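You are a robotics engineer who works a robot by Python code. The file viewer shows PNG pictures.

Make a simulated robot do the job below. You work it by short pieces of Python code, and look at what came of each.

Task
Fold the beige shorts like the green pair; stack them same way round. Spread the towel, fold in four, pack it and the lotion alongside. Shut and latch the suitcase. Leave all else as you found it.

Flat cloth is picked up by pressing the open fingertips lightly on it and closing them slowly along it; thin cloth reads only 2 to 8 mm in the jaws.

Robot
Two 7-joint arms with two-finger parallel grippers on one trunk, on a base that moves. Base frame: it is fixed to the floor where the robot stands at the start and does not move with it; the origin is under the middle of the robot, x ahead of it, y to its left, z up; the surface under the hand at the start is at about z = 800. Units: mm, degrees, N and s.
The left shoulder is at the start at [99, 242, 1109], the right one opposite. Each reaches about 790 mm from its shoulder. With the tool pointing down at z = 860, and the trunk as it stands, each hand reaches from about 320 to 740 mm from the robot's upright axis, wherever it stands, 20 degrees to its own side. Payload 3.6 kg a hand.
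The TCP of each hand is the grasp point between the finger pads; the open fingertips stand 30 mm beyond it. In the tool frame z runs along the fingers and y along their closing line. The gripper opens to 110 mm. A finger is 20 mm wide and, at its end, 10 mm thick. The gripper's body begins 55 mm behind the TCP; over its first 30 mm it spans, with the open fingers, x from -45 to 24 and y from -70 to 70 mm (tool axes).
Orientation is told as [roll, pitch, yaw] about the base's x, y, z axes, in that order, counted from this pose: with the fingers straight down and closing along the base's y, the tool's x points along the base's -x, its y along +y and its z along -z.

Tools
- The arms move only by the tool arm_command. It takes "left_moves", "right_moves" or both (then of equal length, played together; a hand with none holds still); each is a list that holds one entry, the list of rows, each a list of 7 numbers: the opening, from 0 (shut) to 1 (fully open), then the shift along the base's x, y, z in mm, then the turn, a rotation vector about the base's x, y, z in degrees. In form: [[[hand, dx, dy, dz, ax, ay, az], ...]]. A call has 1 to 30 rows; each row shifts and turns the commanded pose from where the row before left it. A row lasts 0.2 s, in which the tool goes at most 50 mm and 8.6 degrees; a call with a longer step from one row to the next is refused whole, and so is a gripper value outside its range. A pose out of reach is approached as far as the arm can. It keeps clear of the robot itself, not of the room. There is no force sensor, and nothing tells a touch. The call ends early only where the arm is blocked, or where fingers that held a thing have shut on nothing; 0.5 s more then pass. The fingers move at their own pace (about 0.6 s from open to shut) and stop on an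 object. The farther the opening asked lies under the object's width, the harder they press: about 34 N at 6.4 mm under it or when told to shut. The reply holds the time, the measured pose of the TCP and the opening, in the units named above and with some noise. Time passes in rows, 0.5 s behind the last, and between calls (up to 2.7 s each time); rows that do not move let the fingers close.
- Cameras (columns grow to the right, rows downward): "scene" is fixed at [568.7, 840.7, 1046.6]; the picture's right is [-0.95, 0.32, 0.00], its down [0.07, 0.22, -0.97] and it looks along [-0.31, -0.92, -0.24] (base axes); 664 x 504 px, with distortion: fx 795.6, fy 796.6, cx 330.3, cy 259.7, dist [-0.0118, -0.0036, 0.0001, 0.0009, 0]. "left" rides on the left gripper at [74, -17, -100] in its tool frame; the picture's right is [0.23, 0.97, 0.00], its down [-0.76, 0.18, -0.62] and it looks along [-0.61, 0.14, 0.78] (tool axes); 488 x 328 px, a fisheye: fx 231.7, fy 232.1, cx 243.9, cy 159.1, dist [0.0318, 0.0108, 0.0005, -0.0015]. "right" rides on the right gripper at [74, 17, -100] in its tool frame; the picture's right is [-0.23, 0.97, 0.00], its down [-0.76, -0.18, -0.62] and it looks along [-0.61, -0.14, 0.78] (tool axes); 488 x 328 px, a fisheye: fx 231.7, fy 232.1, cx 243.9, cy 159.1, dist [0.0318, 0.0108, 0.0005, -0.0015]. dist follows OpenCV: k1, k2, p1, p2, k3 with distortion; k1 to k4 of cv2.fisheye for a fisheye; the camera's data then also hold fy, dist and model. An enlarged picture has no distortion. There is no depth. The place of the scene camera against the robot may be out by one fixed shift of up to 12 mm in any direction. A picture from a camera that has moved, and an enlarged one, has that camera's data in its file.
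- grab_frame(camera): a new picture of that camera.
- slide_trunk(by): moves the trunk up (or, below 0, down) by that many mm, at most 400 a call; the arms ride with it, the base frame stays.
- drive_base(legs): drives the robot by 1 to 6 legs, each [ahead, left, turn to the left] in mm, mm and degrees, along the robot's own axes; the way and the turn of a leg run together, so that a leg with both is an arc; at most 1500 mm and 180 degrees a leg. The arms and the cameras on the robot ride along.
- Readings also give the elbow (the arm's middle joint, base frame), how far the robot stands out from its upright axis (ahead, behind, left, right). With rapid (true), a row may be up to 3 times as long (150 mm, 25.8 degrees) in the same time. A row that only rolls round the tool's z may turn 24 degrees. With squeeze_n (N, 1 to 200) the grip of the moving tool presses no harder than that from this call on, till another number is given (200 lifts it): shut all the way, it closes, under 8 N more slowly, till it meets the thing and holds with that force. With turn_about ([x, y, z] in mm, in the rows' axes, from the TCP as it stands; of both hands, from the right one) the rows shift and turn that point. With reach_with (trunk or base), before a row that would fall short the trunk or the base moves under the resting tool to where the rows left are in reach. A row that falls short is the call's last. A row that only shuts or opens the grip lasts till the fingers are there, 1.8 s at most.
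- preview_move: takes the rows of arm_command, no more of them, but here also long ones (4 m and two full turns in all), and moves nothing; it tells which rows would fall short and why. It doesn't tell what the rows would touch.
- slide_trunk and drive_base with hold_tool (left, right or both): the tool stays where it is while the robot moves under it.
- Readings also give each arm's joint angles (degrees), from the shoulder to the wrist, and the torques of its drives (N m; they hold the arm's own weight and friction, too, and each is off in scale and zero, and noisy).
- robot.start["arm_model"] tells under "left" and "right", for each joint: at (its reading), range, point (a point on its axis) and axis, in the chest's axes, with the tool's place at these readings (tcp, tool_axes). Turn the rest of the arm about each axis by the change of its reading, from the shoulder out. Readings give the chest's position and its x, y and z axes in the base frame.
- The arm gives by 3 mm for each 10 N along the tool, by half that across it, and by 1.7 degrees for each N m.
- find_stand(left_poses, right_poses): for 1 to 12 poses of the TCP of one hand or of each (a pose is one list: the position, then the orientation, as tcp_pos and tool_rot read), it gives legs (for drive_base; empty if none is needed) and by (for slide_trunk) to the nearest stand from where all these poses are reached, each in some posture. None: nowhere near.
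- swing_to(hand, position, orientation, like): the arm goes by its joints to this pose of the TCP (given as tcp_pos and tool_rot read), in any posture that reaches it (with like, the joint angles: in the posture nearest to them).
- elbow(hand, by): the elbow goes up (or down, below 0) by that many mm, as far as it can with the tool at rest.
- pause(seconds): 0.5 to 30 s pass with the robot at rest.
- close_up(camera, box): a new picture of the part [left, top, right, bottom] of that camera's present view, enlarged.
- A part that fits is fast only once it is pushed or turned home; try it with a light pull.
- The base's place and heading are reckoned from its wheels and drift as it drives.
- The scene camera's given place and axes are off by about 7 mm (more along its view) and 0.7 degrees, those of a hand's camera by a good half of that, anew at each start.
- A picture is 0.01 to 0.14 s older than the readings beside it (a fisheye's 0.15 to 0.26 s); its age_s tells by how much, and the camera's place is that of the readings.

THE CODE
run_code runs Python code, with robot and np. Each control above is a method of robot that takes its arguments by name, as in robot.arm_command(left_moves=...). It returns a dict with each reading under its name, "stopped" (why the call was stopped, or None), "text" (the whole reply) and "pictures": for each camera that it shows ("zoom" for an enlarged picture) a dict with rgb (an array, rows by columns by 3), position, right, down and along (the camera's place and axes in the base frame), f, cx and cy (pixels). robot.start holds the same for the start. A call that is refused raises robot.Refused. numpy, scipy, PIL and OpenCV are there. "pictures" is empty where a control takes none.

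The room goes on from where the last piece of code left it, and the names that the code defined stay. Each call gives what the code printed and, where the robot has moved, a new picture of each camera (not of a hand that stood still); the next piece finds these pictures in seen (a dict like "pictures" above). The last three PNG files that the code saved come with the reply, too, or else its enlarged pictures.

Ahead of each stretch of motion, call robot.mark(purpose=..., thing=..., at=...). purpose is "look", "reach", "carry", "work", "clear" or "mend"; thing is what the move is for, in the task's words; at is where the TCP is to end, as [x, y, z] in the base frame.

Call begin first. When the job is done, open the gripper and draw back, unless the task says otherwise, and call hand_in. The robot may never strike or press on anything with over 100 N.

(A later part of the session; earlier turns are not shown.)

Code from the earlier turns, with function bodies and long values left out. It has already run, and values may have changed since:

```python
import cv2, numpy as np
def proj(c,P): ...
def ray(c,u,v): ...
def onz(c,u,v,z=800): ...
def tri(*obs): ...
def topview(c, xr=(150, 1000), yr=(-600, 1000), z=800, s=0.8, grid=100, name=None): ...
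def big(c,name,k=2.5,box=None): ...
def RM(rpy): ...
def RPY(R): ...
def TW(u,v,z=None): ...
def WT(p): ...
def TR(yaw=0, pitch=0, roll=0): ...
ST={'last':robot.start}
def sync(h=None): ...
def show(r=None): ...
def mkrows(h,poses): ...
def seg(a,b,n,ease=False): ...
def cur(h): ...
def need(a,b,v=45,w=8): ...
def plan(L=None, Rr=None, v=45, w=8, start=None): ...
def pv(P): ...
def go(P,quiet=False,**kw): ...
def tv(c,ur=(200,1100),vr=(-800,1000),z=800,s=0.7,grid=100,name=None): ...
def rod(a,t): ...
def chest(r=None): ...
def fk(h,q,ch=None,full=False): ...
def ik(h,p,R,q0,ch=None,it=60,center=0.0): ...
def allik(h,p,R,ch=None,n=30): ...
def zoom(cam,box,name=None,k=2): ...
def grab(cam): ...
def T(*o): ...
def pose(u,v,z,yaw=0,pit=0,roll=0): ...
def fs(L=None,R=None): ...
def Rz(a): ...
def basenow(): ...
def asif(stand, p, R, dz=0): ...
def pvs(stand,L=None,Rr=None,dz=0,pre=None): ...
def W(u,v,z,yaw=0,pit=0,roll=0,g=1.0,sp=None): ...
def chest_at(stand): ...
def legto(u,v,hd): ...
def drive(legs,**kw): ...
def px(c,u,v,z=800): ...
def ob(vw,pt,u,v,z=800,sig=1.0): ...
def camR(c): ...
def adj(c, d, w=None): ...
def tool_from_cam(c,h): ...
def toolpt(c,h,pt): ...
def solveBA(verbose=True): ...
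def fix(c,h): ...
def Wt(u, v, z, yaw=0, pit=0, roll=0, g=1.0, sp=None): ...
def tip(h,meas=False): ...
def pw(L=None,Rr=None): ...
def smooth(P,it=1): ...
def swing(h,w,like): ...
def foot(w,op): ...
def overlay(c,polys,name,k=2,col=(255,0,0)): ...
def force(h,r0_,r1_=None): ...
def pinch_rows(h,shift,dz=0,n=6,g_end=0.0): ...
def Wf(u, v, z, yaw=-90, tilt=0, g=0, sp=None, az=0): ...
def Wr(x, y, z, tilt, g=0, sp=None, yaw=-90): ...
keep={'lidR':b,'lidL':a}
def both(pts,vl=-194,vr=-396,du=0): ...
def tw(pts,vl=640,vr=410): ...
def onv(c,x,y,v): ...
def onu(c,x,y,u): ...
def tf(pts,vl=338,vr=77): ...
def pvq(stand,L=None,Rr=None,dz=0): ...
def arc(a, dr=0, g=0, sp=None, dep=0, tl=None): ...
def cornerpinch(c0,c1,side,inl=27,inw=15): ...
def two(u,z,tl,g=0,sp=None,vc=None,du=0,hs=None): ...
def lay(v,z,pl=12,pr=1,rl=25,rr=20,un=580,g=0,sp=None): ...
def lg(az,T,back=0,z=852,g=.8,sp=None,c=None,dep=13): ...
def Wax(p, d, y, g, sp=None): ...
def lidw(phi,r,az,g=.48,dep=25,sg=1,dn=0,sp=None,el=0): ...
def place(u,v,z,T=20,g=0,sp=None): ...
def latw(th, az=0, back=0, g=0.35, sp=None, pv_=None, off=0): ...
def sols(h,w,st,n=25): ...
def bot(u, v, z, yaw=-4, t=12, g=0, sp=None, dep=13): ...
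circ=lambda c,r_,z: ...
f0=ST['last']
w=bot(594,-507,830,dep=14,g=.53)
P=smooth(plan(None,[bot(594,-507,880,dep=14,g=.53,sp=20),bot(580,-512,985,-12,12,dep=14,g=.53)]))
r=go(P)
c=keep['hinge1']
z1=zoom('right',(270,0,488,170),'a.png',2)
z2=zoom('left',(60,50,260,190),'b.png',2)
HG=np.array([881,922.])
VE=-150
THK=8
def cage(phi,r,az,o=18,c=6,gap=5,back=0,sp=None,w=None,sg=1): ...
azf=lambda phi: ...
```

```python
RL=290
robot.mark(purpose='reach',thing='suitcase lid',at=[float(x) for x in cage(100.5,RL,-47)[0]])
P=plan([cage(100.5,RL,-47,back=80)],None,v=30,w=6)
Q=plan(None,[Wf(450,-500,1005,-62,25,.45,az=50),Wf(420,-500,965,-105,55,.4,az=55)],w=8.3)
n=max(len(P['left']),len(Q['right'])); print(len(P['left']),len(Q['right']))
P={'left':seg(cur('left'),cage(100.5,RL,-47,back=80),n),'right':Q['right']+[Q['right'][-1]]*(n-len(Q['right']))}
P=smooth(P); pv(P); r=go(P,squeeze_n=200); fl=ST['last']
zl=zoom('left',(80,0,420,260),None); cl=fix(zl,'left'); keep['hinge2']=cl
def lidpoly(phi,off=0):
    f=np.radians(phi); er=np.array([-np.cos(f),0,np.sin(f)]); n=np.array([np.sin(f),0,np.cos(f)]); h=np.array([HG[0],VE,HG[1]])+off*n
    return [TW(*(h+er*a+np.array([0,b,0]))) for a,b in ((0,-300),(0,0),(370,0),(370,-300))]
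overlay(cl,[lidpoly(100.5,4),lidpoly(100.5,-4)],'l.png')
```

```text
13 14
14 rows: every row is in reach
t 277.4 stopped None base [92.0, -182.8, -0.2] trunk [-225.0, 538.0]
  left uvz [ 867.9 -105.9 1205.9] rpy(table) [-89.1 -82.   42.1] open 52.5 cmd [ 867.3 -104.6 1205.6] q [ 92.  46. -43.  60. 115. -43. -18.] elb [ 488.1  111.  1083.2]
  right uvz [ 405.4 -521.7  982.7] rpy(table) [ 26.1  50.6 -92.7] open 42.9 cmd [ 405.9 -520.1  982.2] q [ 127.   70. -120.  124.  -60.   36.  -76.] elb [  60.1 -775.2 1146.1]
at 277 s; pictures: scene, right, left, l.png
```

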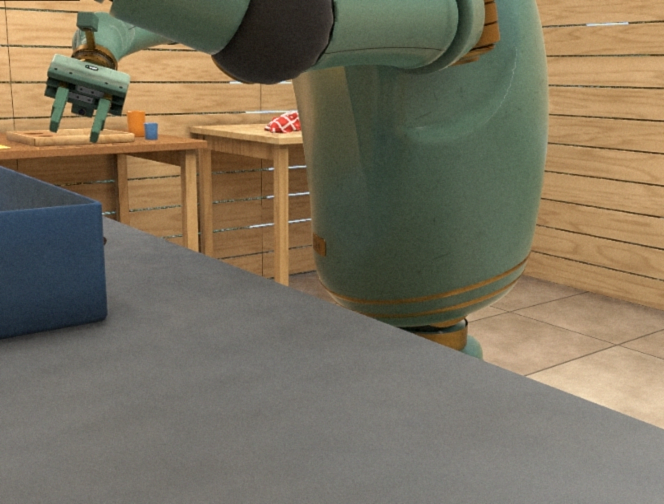

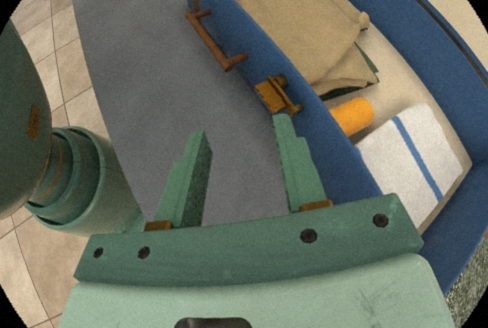

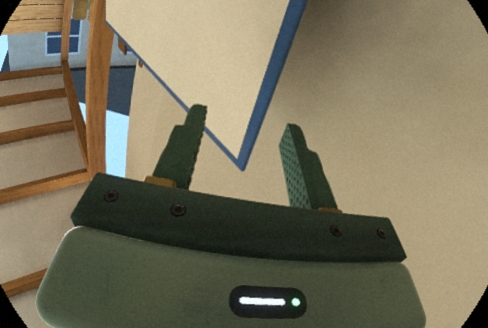

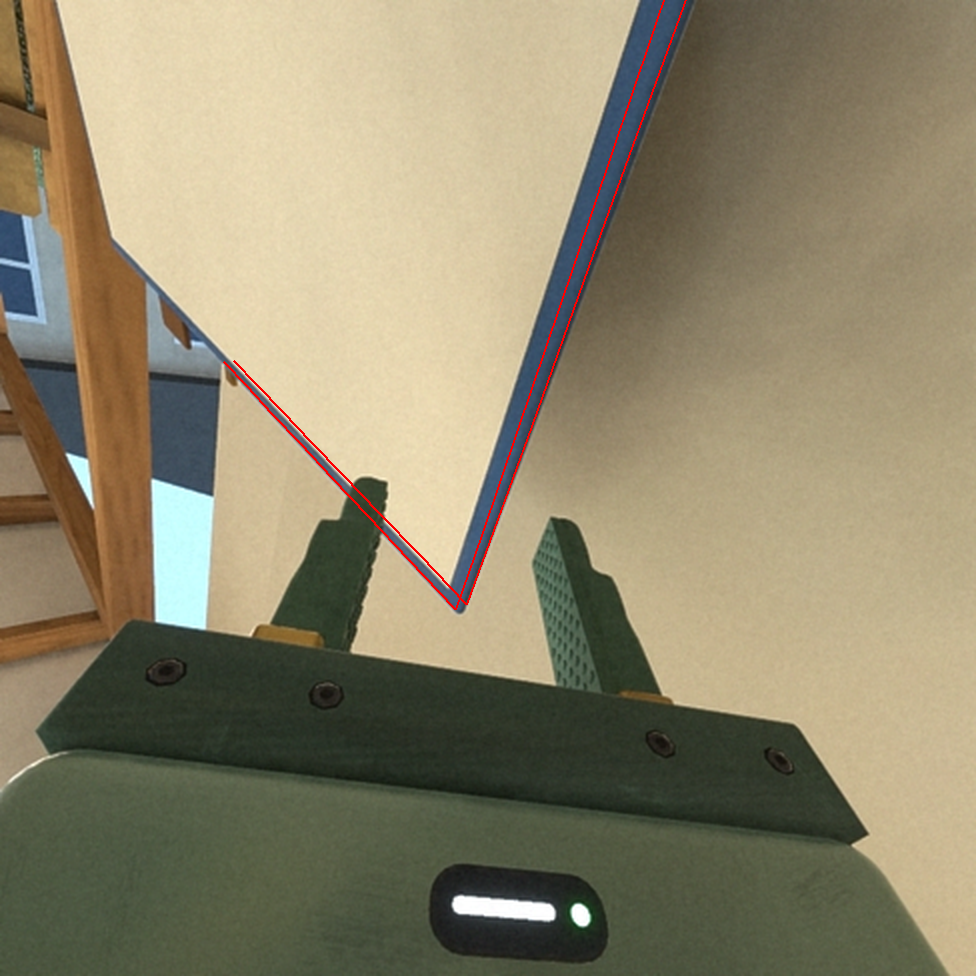

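```python
robot.mark(purpose='reach',thing='suitcase lid',at=[float(x) for x in cage(100.5,RL,-47)[0]])
P=plan([cage(100.5,RL,-47,back=25,sp=28),cage(100.5,RL,-47,sp=13)]); r=go(P,quiet=True)
print(tip('left',True),tip('left'),force('left',fl)[0]); fl=ST['last']
robot.mark(purpose='work',thing='suitcase lid (shut)',at=[float(x) for x in cage(3,RL,-70)[0]])
rows=[cage(p,RL,azf(p)) for p in (99,97,94,90.5,86.5,82,77.5,74)]
r=go({'left':rows}); print(tip('left',True),tip('left'),force('left',fl))
zl=zoom('left',(120,30,380,230),'l.png',2)
```

```text
[ 942.8 -186.1 1206.1] [ 942.3 -185.1 1205.6] [ 6.3  0.7 -0.5]
t 280.9 stopped None base [92.0, -182.8, -0.2] trunk [-225.0, 538.0]
  left uvz [ 789.5 -154.2 1202.8] rpy(table) [  90.1  -76.9 -146.8] open 38.4 cmd [ 790.  -152.7 1202.3] q [ 84.  52. -41.  81. 114. -41. -30.] elb [ 470.8  140.  1062.9]
  right uvz [ 405.2 -521.8  982.6] rpy(table) [ 26.1  50.6 -92.7] open 42.9 cmd [ 405.9 -520.1  982.2] q [ 126.   70. -120.  124.  -60.   36.  -76.] elb [  60.2 -775.4 1147. ]
[ 806.  -179.3 1202.8] [ 806.5 -177.8 1202.3] (array([-6.9, -3.5, -1.1]), [-2.48, 1.67, 4.88, -3.52, -0.27, 0.1, -0.06])
at 281 s; pictures: scene, left, l.png
```

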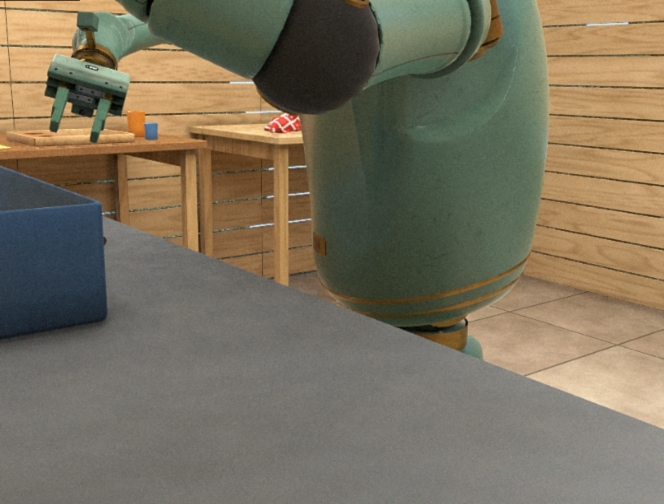

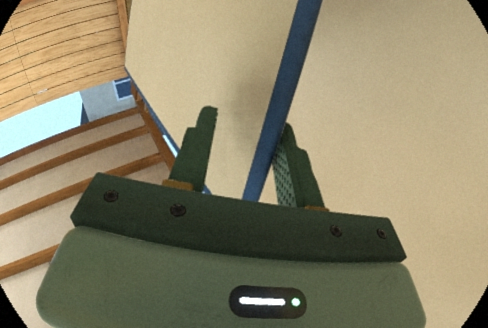

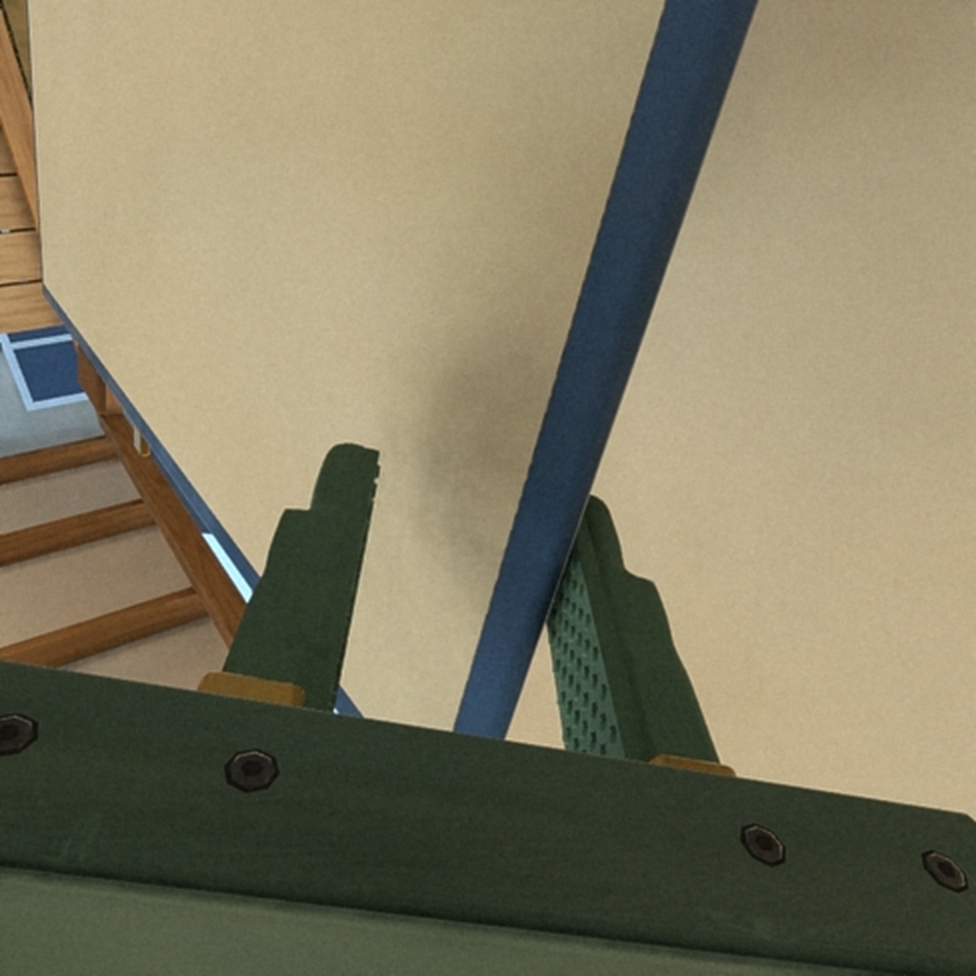

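```python
cl=fix(zl,'left'); r=ST['last']; p=np.array(r['left_tcp_pos']); R=RM(r['left_tool_rot']); hw=r['left_opening']/2
def onface(c,x,y,s=1):
    d=R.T@ray(c,x,y); o=R.T@(np.array(c['position'])-p); return o+d*(s*hw-o[1])/d[1]
for x,y in ((590,497),(548,620),(757,0),(505,738)):
    q=onface(cl,x/2,y/2); print(q.round(1), WT(p+R@q).round(1))
for x,y in ((757,0),(590,497),(505,738)): print([onv(cl,x/2,y/2,v).round(0)[[0,2]].tolist() for v in (-150,-156,-162)])
print('top corner tri',T((keep['hinge2'],460/2,612/2),(fix(seen['left'],'left'),0,0))[0] if False else '')
f=[p+R@np.array([x,hw,z]) for x,z in ((10,-10),(10,30),(-10,30),(-10,-10))]
overlay(cl,[f,lidpoly(76,4),lidpoly(76,-4)],'l.png')
```

```text
[19.2 19.2 10.5] [ 814.5 -150.3 1188.5]
[-7.1 19.2  6.3] [ 807.3 -150.1 1214.1]
[89.8 19.2 22.8] [ 834.6 -151.8 1119.7]
[-39.9  19.2   3.1] [ 799.3 -151.5 1246. ]
[[832.0, 1120.0], [840.0, 1120.0], [847.0, 1119.0]]
[[814.0, 1188.0], [820.0, 1193.0], [826.0, 1198.0]]
[[798.0, 1244.0], [803.0, 1253.0], [808.0, 1262.0]]
top corner tri
at 281 s; pictures: l.png
```

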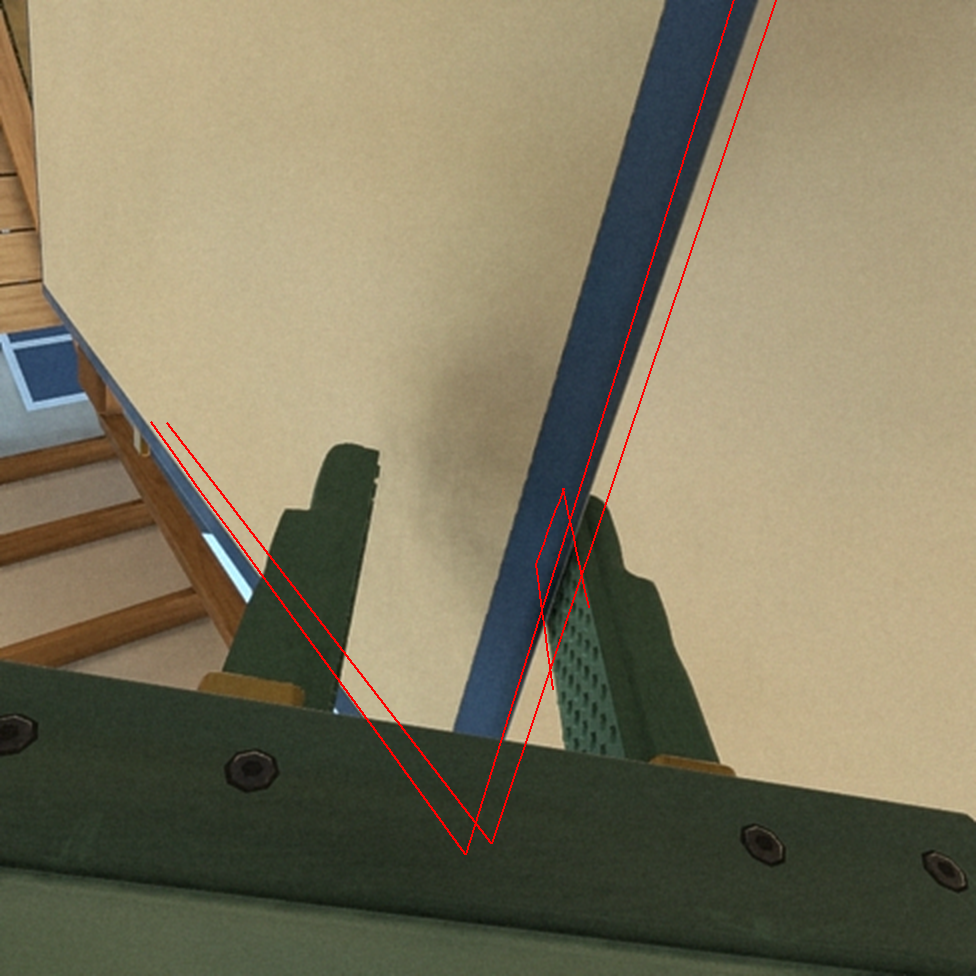

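```python
a=keep['laR4']; b=keep['laR3']
for nm,pa,pb in (('wing FL',(80,575),(327,257)),('wing FR',(408,640),(268,632)),('wing BR',(500,584),(413,652)),('wing BL',(175,515),(476,290)),('plate top R',(672,548),(432,762)),('plate top L',(180,468),(518,268))):
    p,e=T((a,pa[0]/2,pa[1]/2),(b,pb[0]/2,pb[1]/2)); print(nm,p.round(1),e)
def onU(c,x,y,u):
    d=WT(ray(c,x,y)); o=WT(c['position']); return o+d*(u-o[0])/d[0]
print('wing bottom',onU(a,383/2,688/2,480).round(1),onU(a,73/2,606/2,480).round(1),'plate bottom R',onU(a,590/2,683/2,498).round(1))
c=keep['laR5']
print('post',[WT(onz(c,x/2,y/2,z)).round(1) for z in (892,896) for x,y in ((632,170),(757,130))])
print('wing',[WT(onz(c,x/2,y/2,897)).round(1) for x,y in ((490,122),(757,5),(440,198),(792,50))])
```

```text
wing FL [ 482.3 -438.4  895.2] [1.5, 1.5]
wing FR [ 481.5 -475.   896.9] [1.6, 1.6]
wing BR [ 498.6 -474.5  895.6] [1.4, 1.4]
wing BL [ 498.6 -438.6  896.2] [1.6, 1.6]
plate top R [ 500.9 -485.3  900.4] [1.4, 1.4]
plate top L [ 500.8 -436.2  900.4] [1.5, 1.5]
wing bottom [ 480.  -477.1  893.3] [ 480.  -441.7  893.3] plate bottom R [ 498.  -487.7  889. ]
post [array([ 510. , -453.2,  892. ]), array([ 511.6, -433.2,  892. ]), array([ 509.6, -454.3,  896. ]), array([ 511.1, -435. ,  896. ])]
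wing [array([ 498. , -475.4,  897. ]), array([ 498.9, -437.8,  897. ]), array([ 503.3, -485.6,  897. ]), array([ 504.3, -432.1,  897. ])]
at 281 s; pictures: none, as the robot has not moved
```

```python
PV=np.array([495,-444.5,893.5]); AZL=6; OFF=6
phis=[71,66.5,61.5,56.5,51.5,46.5,41.5,36.5,31.5,26.5,22,17.5,13.5,10,7.5,5.5,4]
Lr=[cage(p,RL,azf(p)) for p in phis]
Q=plan(None,[Wf(425,-485,935,-150,78,.33,az=40),latw(0,AZL,50,.3,off=OFF)],w=8.4)['right']
print(len(Lr),len(Q))
n=max(len(Lr),len(Q))
if len(Q)>len(Lr):
    ph=np.interp(np.linspace(0,len(phis),n+1)[1:],np.arange(len(phis)+1),[74]+phis); Lr=[cage(p,RL,azf(p)) for p in ph]
else: Q=Q+[Q[-1]]*(n-len(Q))
P={'left':Lr,'right':Q}
r=robot.preview_move(**{k+'_moves':[mkrows(k,x)] for k,x in P.items()}); print(n,r['text'])
if 'every row is in reach' in r['text']:
    robot.mark(purpose='work',thing='suitcase lid (shut)',at=[float(x) for x in Lr[-1][0]])
    r=go(P); print(tip('left',True),tip('left'))
    zl=zoom('left',(120,30,380,230),'l.png',2); zr=zoom('right',(120,0,380,200),'r.png',2)
```

```text
17 17
17 every row is in reach
t 284.9 stopped None base [92.0, -182.8, -0.2] trunk [-225.0, 538.0]
  left uvz [ 580.9 -141.5  943.4] rpy(table) [  89.8   -4.3 -159.5] open 18.9 cmd [ 581.2 -140.2  942. ] q [   7.   45.    3.  119.  123.  -40. -136.] elb [279.1 194.7 885. ]
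  right uvz [ 415.  -461.1  894.1] rpy(table) [-89.5  -0.1  96. ] open 33.0 cmd [ 415.4 -458.9  893.5] q [ -2.  22. -24. 135.  -2. -27. -62.] elb [ -44.9 -546.   815.9]
[ 591.4 -169.6  943.3] [ 591.7 -168.3  942. ]
at 285 s; pictures: scene, right, left, l.png, r.png
```

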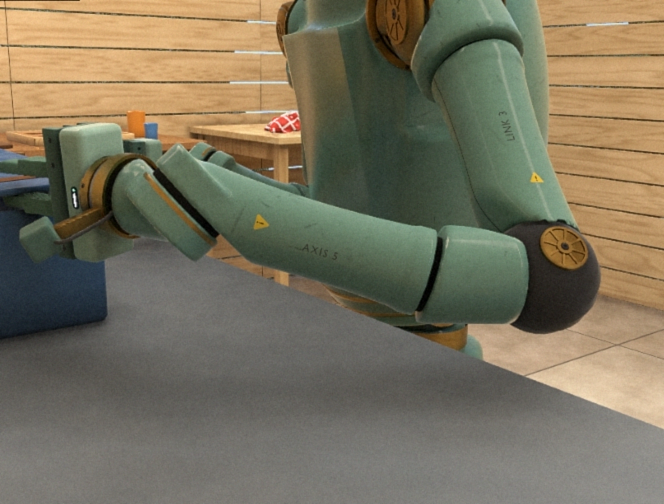

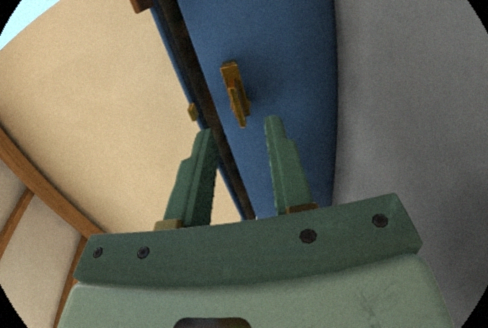

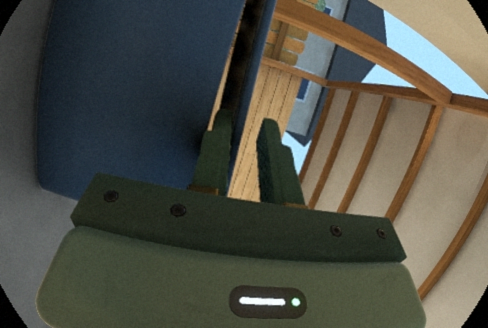

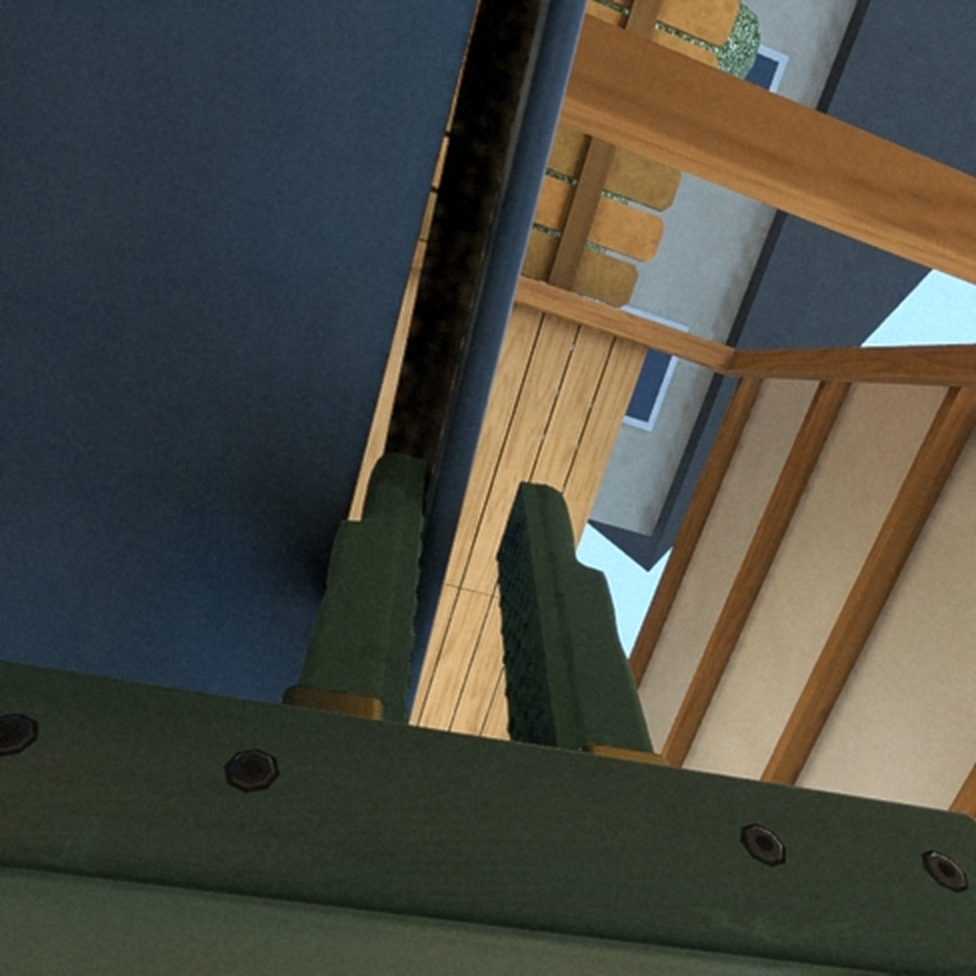

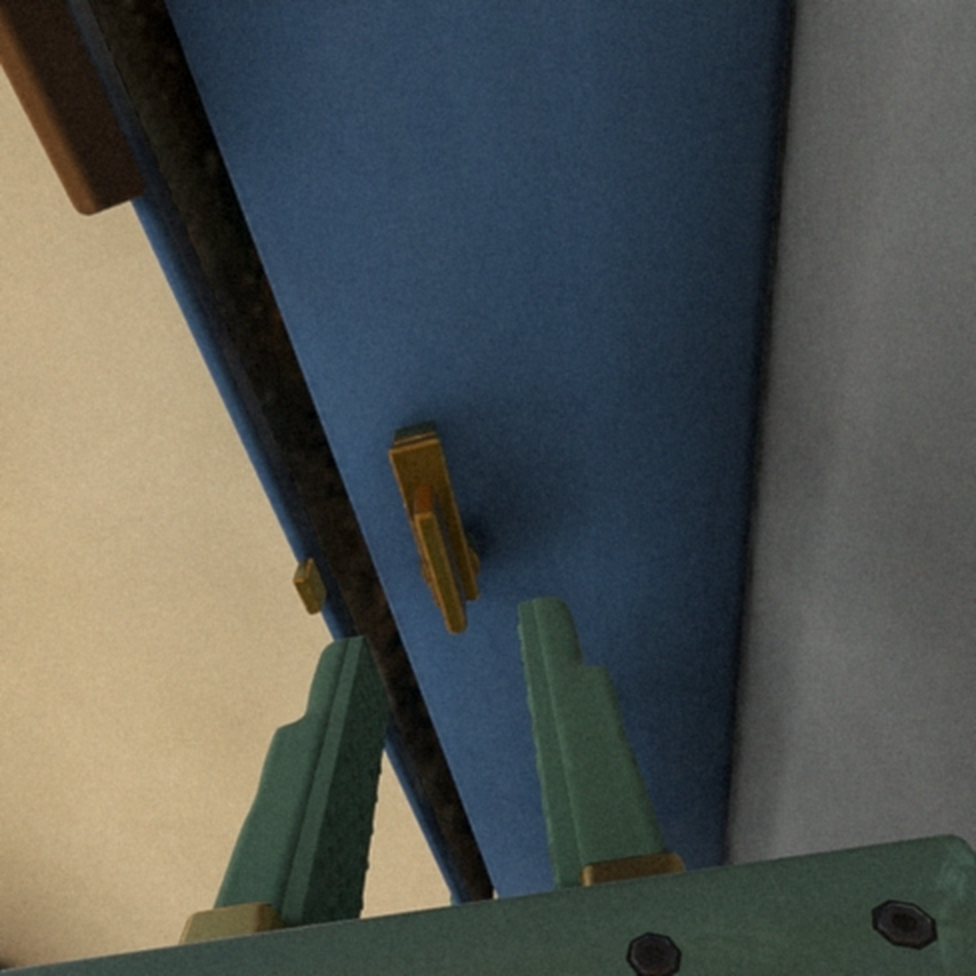

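```python
robot.mark(purpose='clear',thing='suitcase lid',at=[float(x) for x in cage(4,RL,-70,back=60)[0]])
w=cage(4,RL,-70,back=60); w=(w[0]+np.array([0,0,12.]),w[1],w[2])
P=plan([cage(4,RL,-70,back=26,sp=7),w+(18,)]); pv(P); r=go(P)
zl=zoom('left',(100,0,400,230),'l.png',2); zr=zoom('right',(180,40,290,150),'r.png',2); zs=zoom('scene',(0,140,180,340),'s.png',1.5)
```

```text
7 rows: every row is in reach
t 286.9 stopped None base [92.0, -182.8, -0.2] trunk [-225.0, 538.0]
  left uvz [560.1 -84.3 954.6] rpy(table) [  90.    -4.1 -159.9] open 19.2 cmd [560.9 -83.7 954. ] q [  -5.   46.   18.  121.  135.  -48. -140.] elb [239.8 218.8 898.1]
  right uvz [ 415.2 -460.8  894.4] rpy(table) [-89.6   0.   96. ] open 33.0 cmd [ 415.4 -458.9  893.5] q [ -2.  22. -24. 135.  -2. -28. -62.] elb [ -43.8 -546.   815.8]
at 287 s; pictures: scene, left, l.png, r.png, s.png
```

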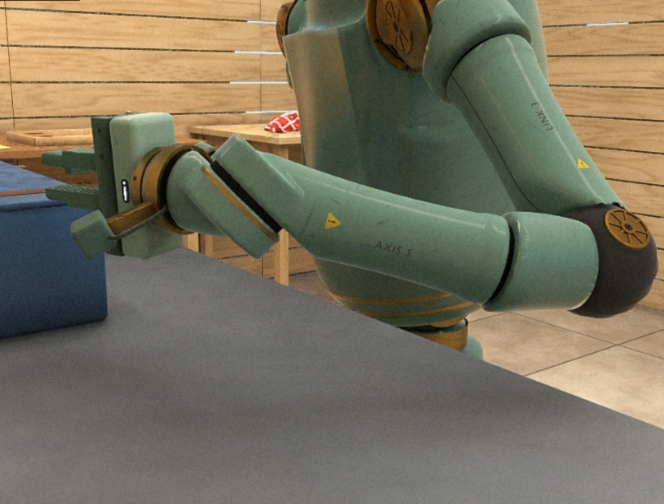

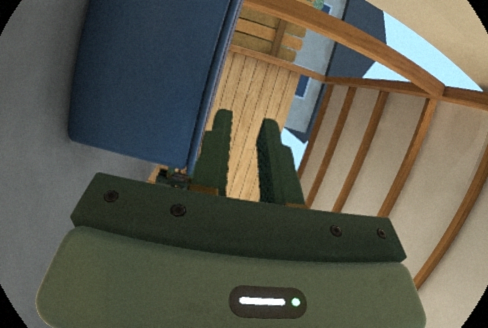

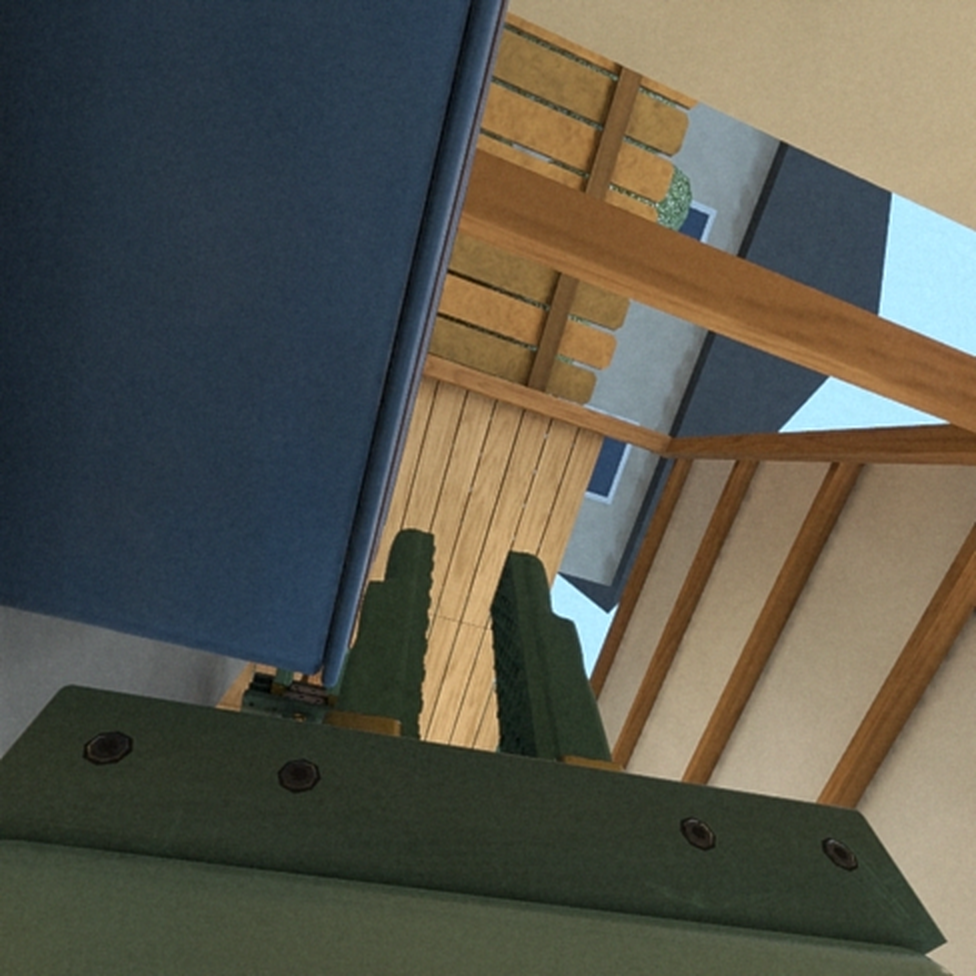

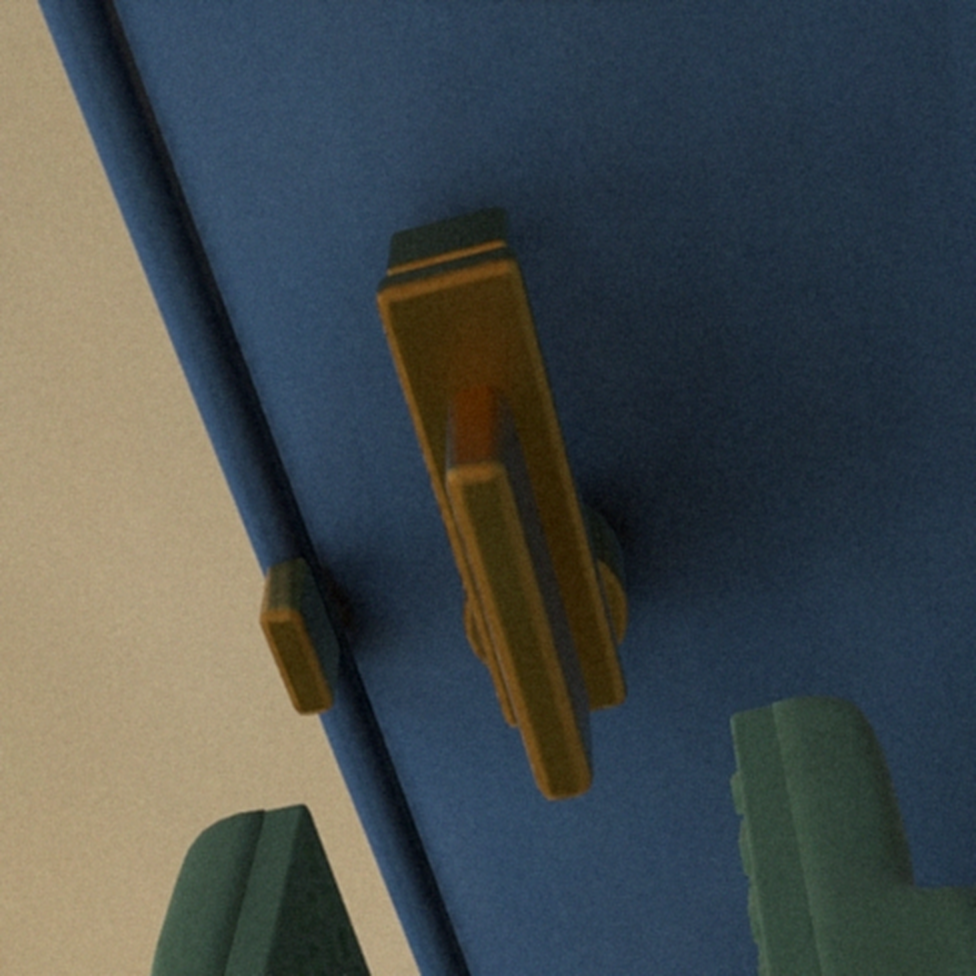

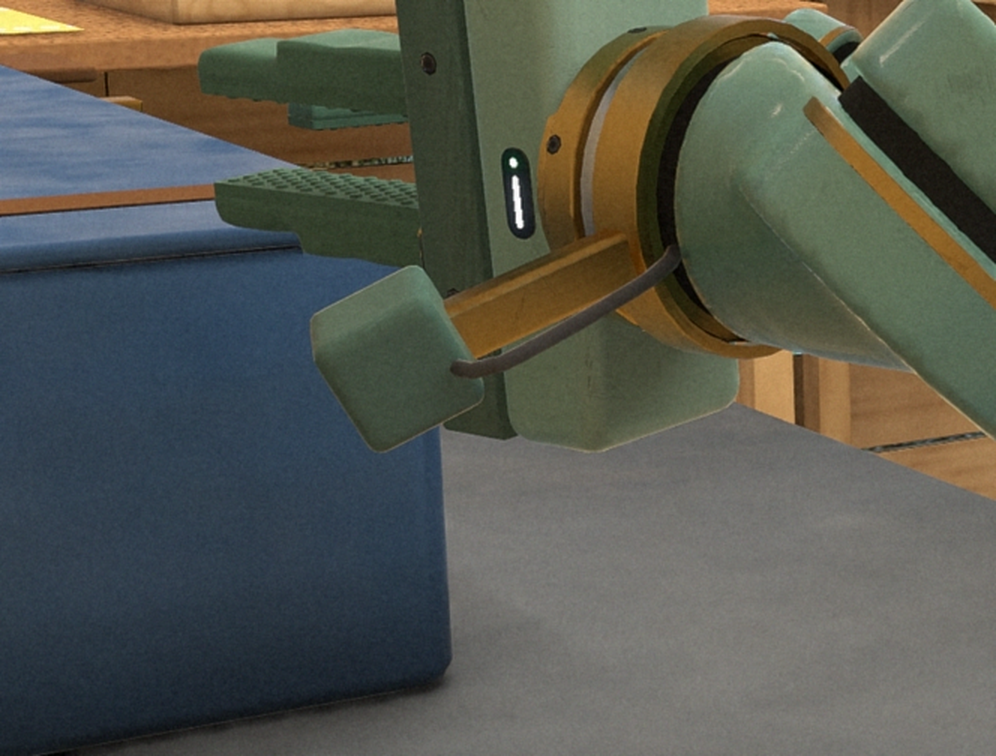

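```python
c=fix(zr,'right'); keep['laR6']=c; b=keep['laR3']; print(WT(c['position']))
print('FR top',T((c,453/2,475/2),(b,268/2,632/2)),'FL top',T((c,543/2,795/2),(b,327/2,257/2)))
print('wing mid',onU(c,478/2,470/2,481.5).round(1),onU(c,565/2,797/2,481.5).round(1))
print('plate end',onU(c,380/2,292/2,498.5).round(1),onU(c,517/2,260/2,498.5).round(1),'plate other end',onU(c,510/2,725/2,498.5).round(1),onU(c,625/2,702/2,498.5).round(1))
print('catch',[onU(c,x/2,y/2,504).round(1) for x,y in ((263,615),(297,608),(302,713),(332,708))])
r=ST['last']; print(tip('right',True),tip('right'))
pw(None,[latw(0,AZL,0,.3,off=OFF)]+[latw(t,AZL,0,0,off=OFF) for t in (30,60,90,97)]+[latw(90,AZL,55,.3,off=OFF)])
```

```text
[ 326.7 -547.1  874.1]
FR top (array([ 480.9, -474.1,  897.1]), [0.6, 0.6]) FL top (array([ 480.9, -438.1,  897.6]), [0.7, 0.7])
wing mid [ 481.5 -474.4  895. ] [ 481.5 -437.6  895.5]
plate end [ 498.5 -485.5  901.5] [ 498.5 -485.3  888.5] plate other end [ 498.5 -436.6  901.6] [ 498.5 -436.4  888.6]
catch [array([ 504. , -453.2,  924.9]), array([ 504. , -453.2,  921.1]), array([ 504. , -440.3,  924.9]), array([ 504. , -440.2,  921.4])]
[ 445.1 -457.7  894.2] [ 445.3 -455.7  893.5]
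every row is in reach
at 287 s; pictures: scene
```

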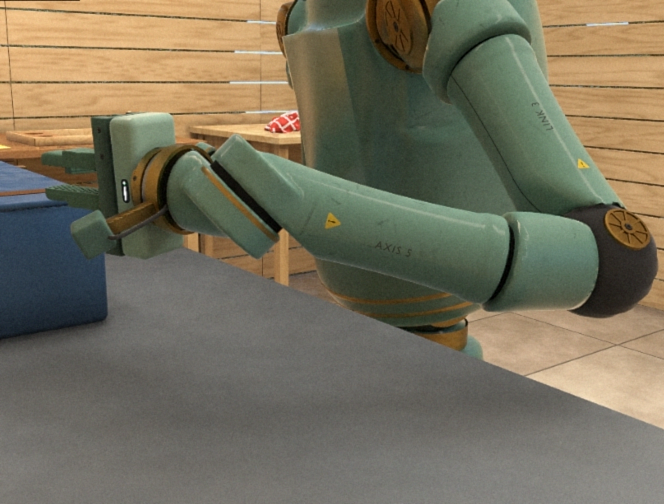

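```python
PV=np.array([494.5,-443.5,894.5])
robot.mark(purpose='reach',thing='suitcase latch',at=[float(x) for x in latw(0,AZL,0,off=OFF)[0]])
P=plan(None,[latw(0,AZL,14,.25,off=OFF,sp=20),latw(0,AZL,0,.22,off=OFF,sp=8)]); r=go(P,quiet=True); f0=ST['last']; print(tip('right',True))
w=latw(0,AZL,0,0,off=OFF); r=go({'right':[w]},quiet=True); print('opening',r['right_opening'],force('right',f0)[0]); f0=ST['last']
if 2.0<r['right_opening']<8 and not r['stopped']:
    robot.mark(purpose='work',thing='suitcase latch (turn it shut)',at=[float(x) for x in latw(90,AZL,0,off=OFF)[0]])
    r=go({'right':[latw(t,AZL,0,0,off=OFF) for t in (4,11,19,27,35,43,51,59,66,72)]})
    print(force('right',f0),tip('right',True),tip('right'))
zr=zoom('right',(180,40,300,160),'r.png',2); zs=zoom('scene',(0,140,180,340),'s.png',1.5)
```

```text
[ 494.7 -451.4  895. ]
opening 5.7 [-0.3 -0.3  0.1]
t 291.1 stopped None base [92.0, -182.8, -0.2] trunk [-225.0, 538.0]
  left uvz [560.3 -85.2 954.4] rpy(table) [  90.    -4.1 -159.9] open 19.2 cmd [560.9 -83.7 954. ] q [  -5.   46.   18.  121.  135.  -48. -140.] elb [240. 219. 898.]
  right uvz [ 464.3 -449.   903.3] rpy(table) [-72.4  71.2 108.2] open 5.7 cmd [ 464.7 -446.3  903.2] q [ 23.  31. -46. 131. -13. -55. -95.] elb [  55.5 -622.4  837. ]
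(array([-6.3,  1.8, -3.2]), [3.69, 0.63, 1.39, 0.22, -0.33, -0.15, -0.04]) [ 494.1 -448.2  900.4] [ 494.5 -445.4  900.2]
at 291 s; pictures: scene, right, r.png, s.png
```

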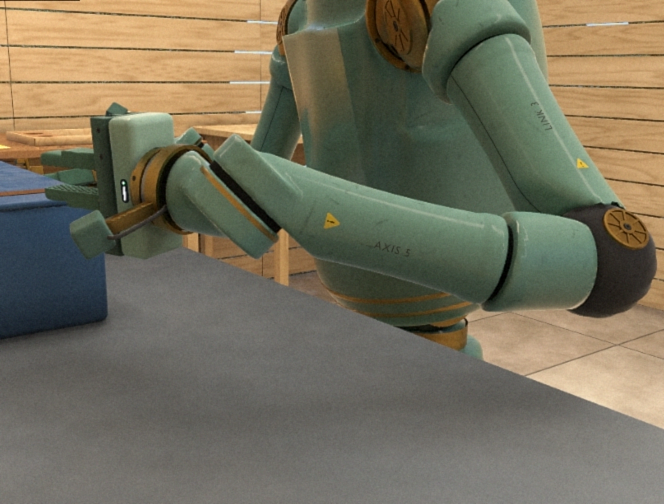

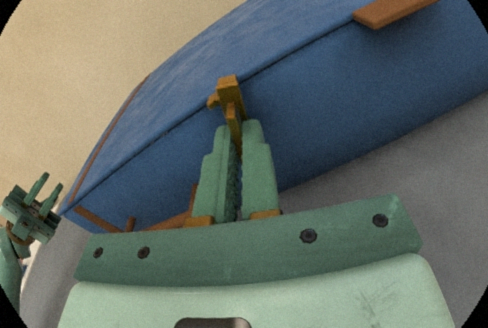

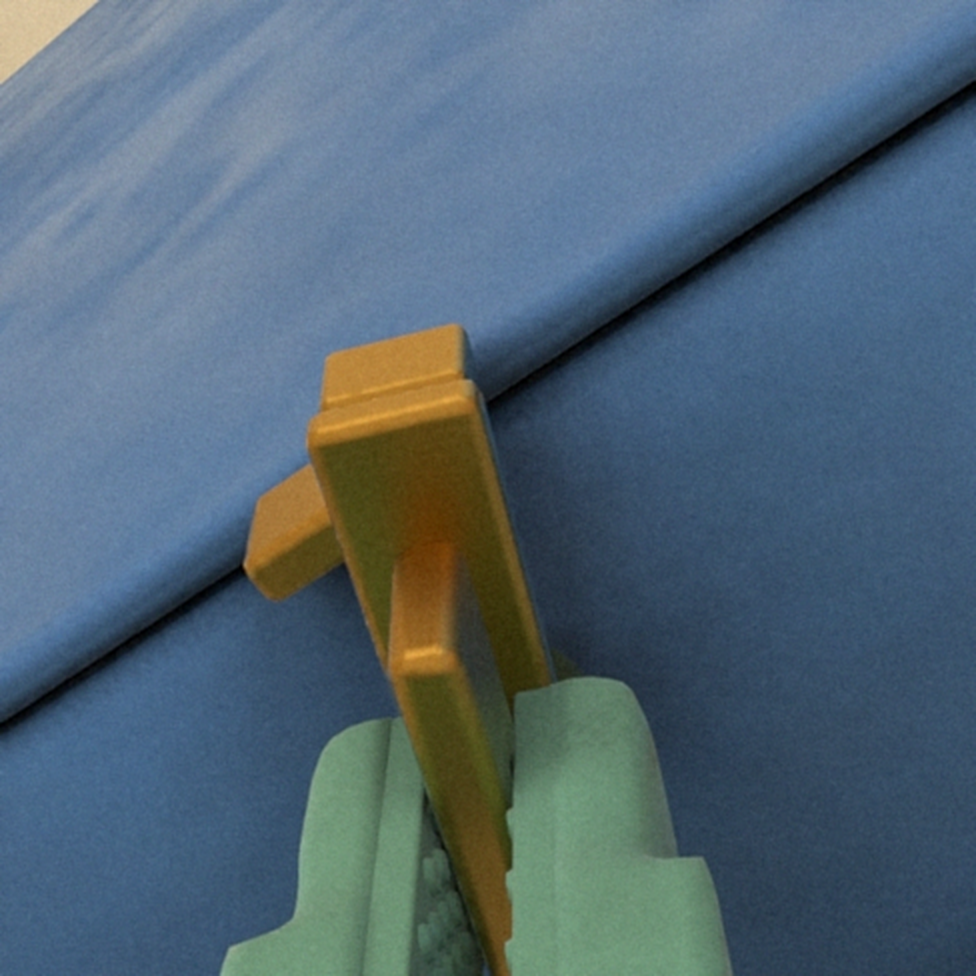

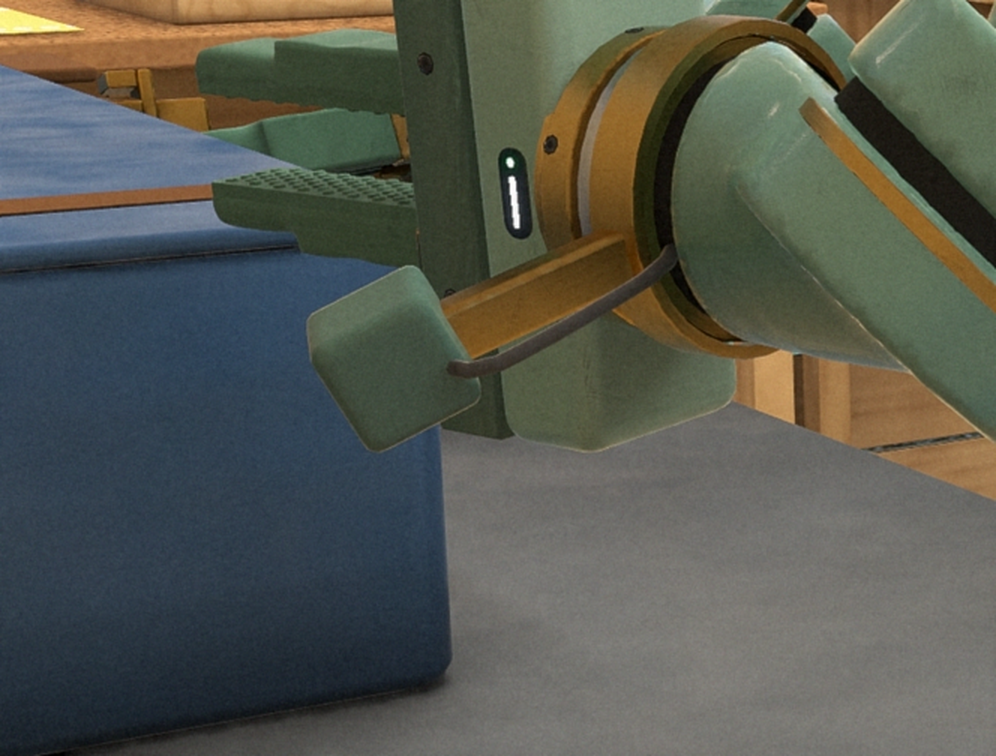

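```python
f1=ST['last']
r=go({'right':[latw(t,AZL,0,0,off=OFF) for t in (79,85,89,91)]})
print(force('right',f1),r['right_joint torques'],f1['right_joint torques'])
zr=zoom('right',(180,40,300,160),'r.png',2); zs=zoom('scene',(0,145,60,195),'s.png',1.5)
c=fix(zr,'right'); keep['laR7']=c
```

```text
t 292.1 stopped None base [92.0, -182.8, -0.2] trunk [-225.0, 538.0]
  left uvz [560.4 -85.1 954.4] rpy(table) [  90.    -4.1 -159.9] open 19.2 cmd [560.9 -83.7 954. ] q [  -5.   46.   18.  121.  135.  -48. -140.] elb [240. 219. 898.]
  right uvz [ 464.5 -446.4  903.7] rpy(table) [   3.    84.1 -177.3] open 5.7 cmd [ 464.7 -443.3  903.6] q [  28.   32.  -52.  131.  -15.  -62. -105.] elb [  70.2 -634.8  846. ]
(array([-0.6,  0.6, -0.8]), [0.6, 0.0, 0.31, 0.09, -0.41, -0.3, -0.36]) [10.72, 0.5, 3.25, 8.62, -0.87, 0.34, -0.42] [10.12, 0.5, 2.94, 8.53, -0.46, 0.64, -0.06]
at 292 s; pictures: scene, right, r.png, s.png
```

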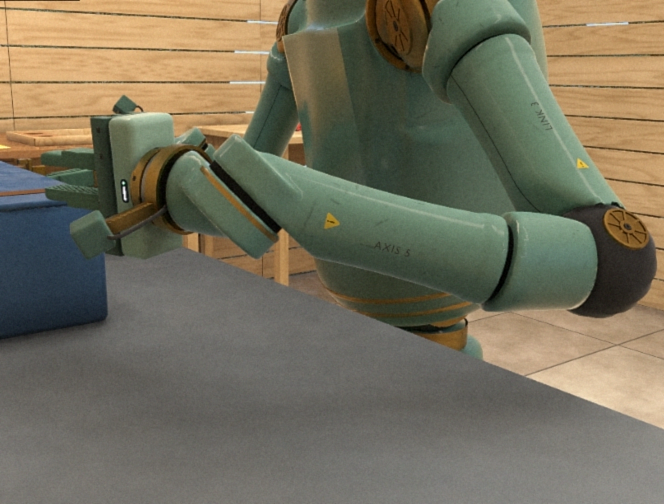

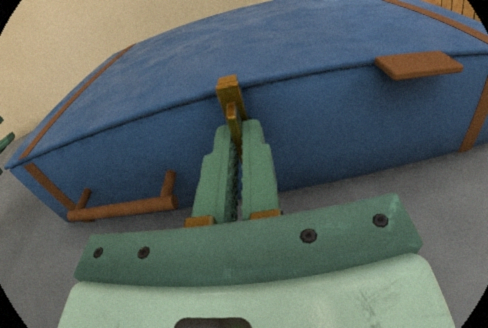

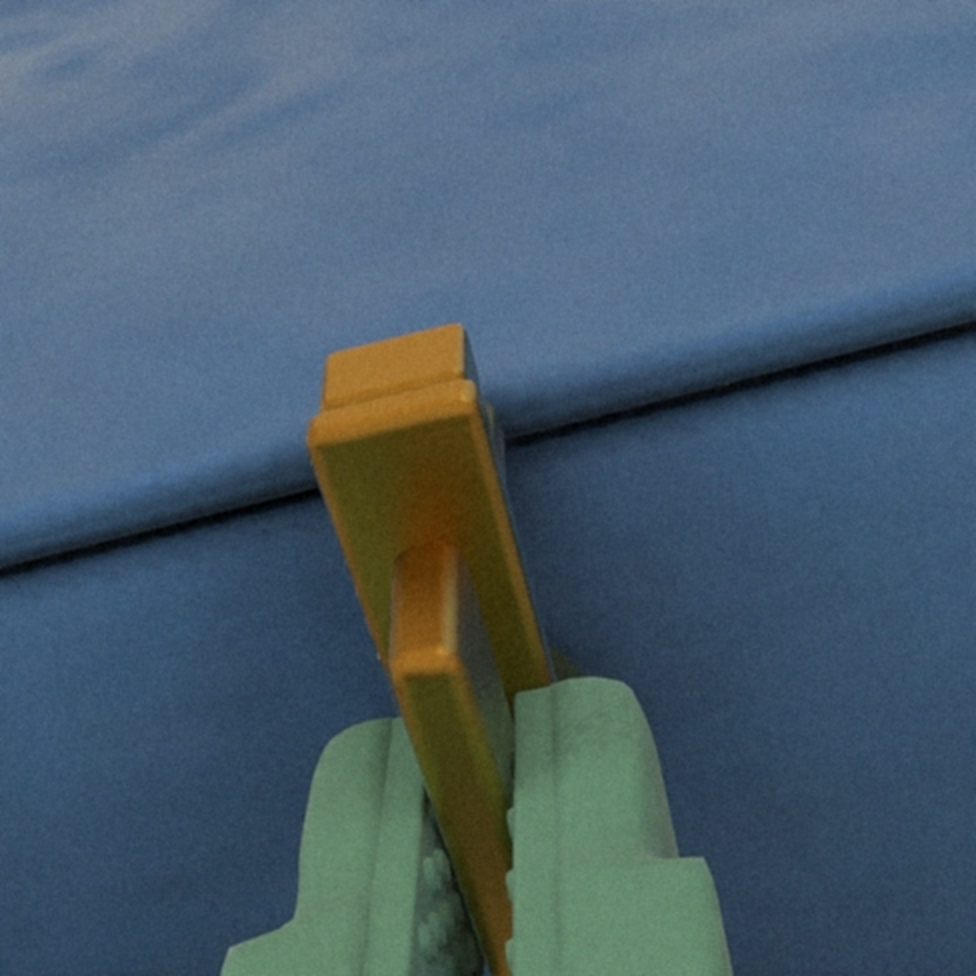

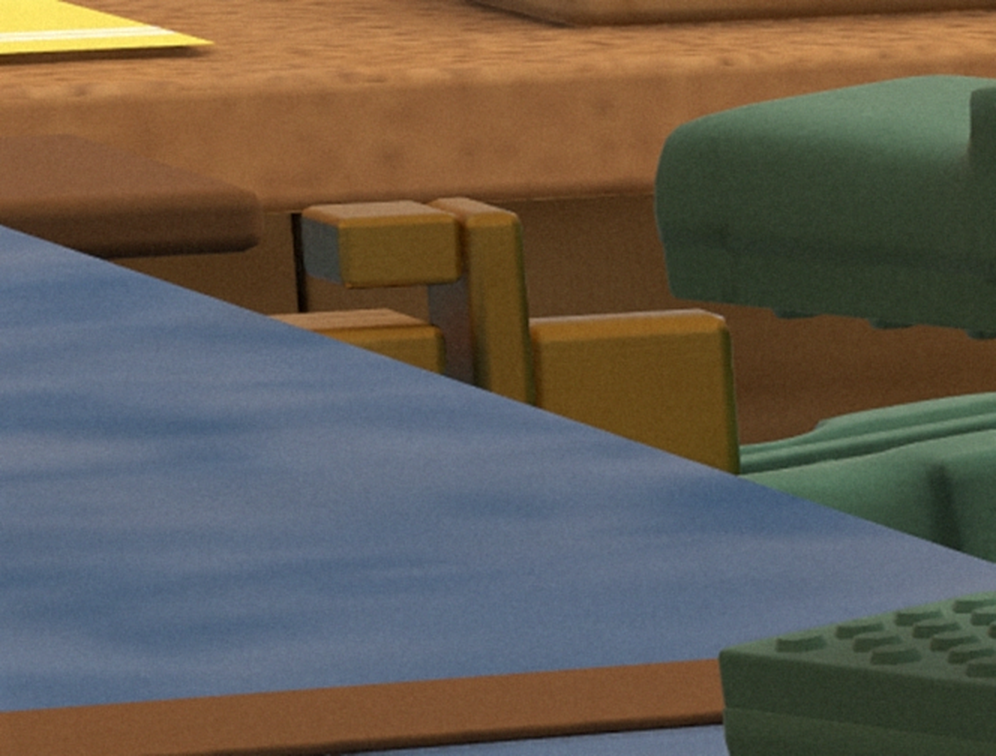

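```python
w0=latw(91,AZL,0,.3,off=OFF); w1=latw(91,AZL,40,.5,off=OFF,sp=20)
w2=Wf(420,-500,975,-165,62,1.0,az=15)
robot.mark(purpose='clear',thing='suitcase latch',at=[float(x) for x in w2[0]])
Rr=[w0]+plan(None,[w1,w2+(25,)],start={'right':w0})['right']
a=cur('left'); wl=(TW(545,-20,1040),Rz(0)@a[1],1.0)
Lr=[a]+seg(a,wl,len(Rr)-1)
P={'left':Lr,'right':Rr}
r=robot.preview_move(**{k+'_moves':[mkrows(k,x)] for k,x in P.items()}); print(len(Rr),r['text'])
if 'every row is in reach' in r['text']:
    r=go({'right':[w0]},quiet=True); print(r['right_opening'])
    r=go({k:x[1:] for k,x in P.items()})
    zs=zoom('scene',(0,145,60,195),'s.png',1.5); zr=zoom('right',(60,0,440,240),'r.png',2)
```

```text
8 right hand would fall short: row 5, 6, 7, 8 (row 5: joint 4 at its end (1 is at the shoulder); short by 19.0 mm and 5.0 degrees; the last pose is in reach with the trunk moved by 50.0 mm; with reach_with the robot looks for a place from which the rows are in reach)
at 292 s; pictures: scene
```

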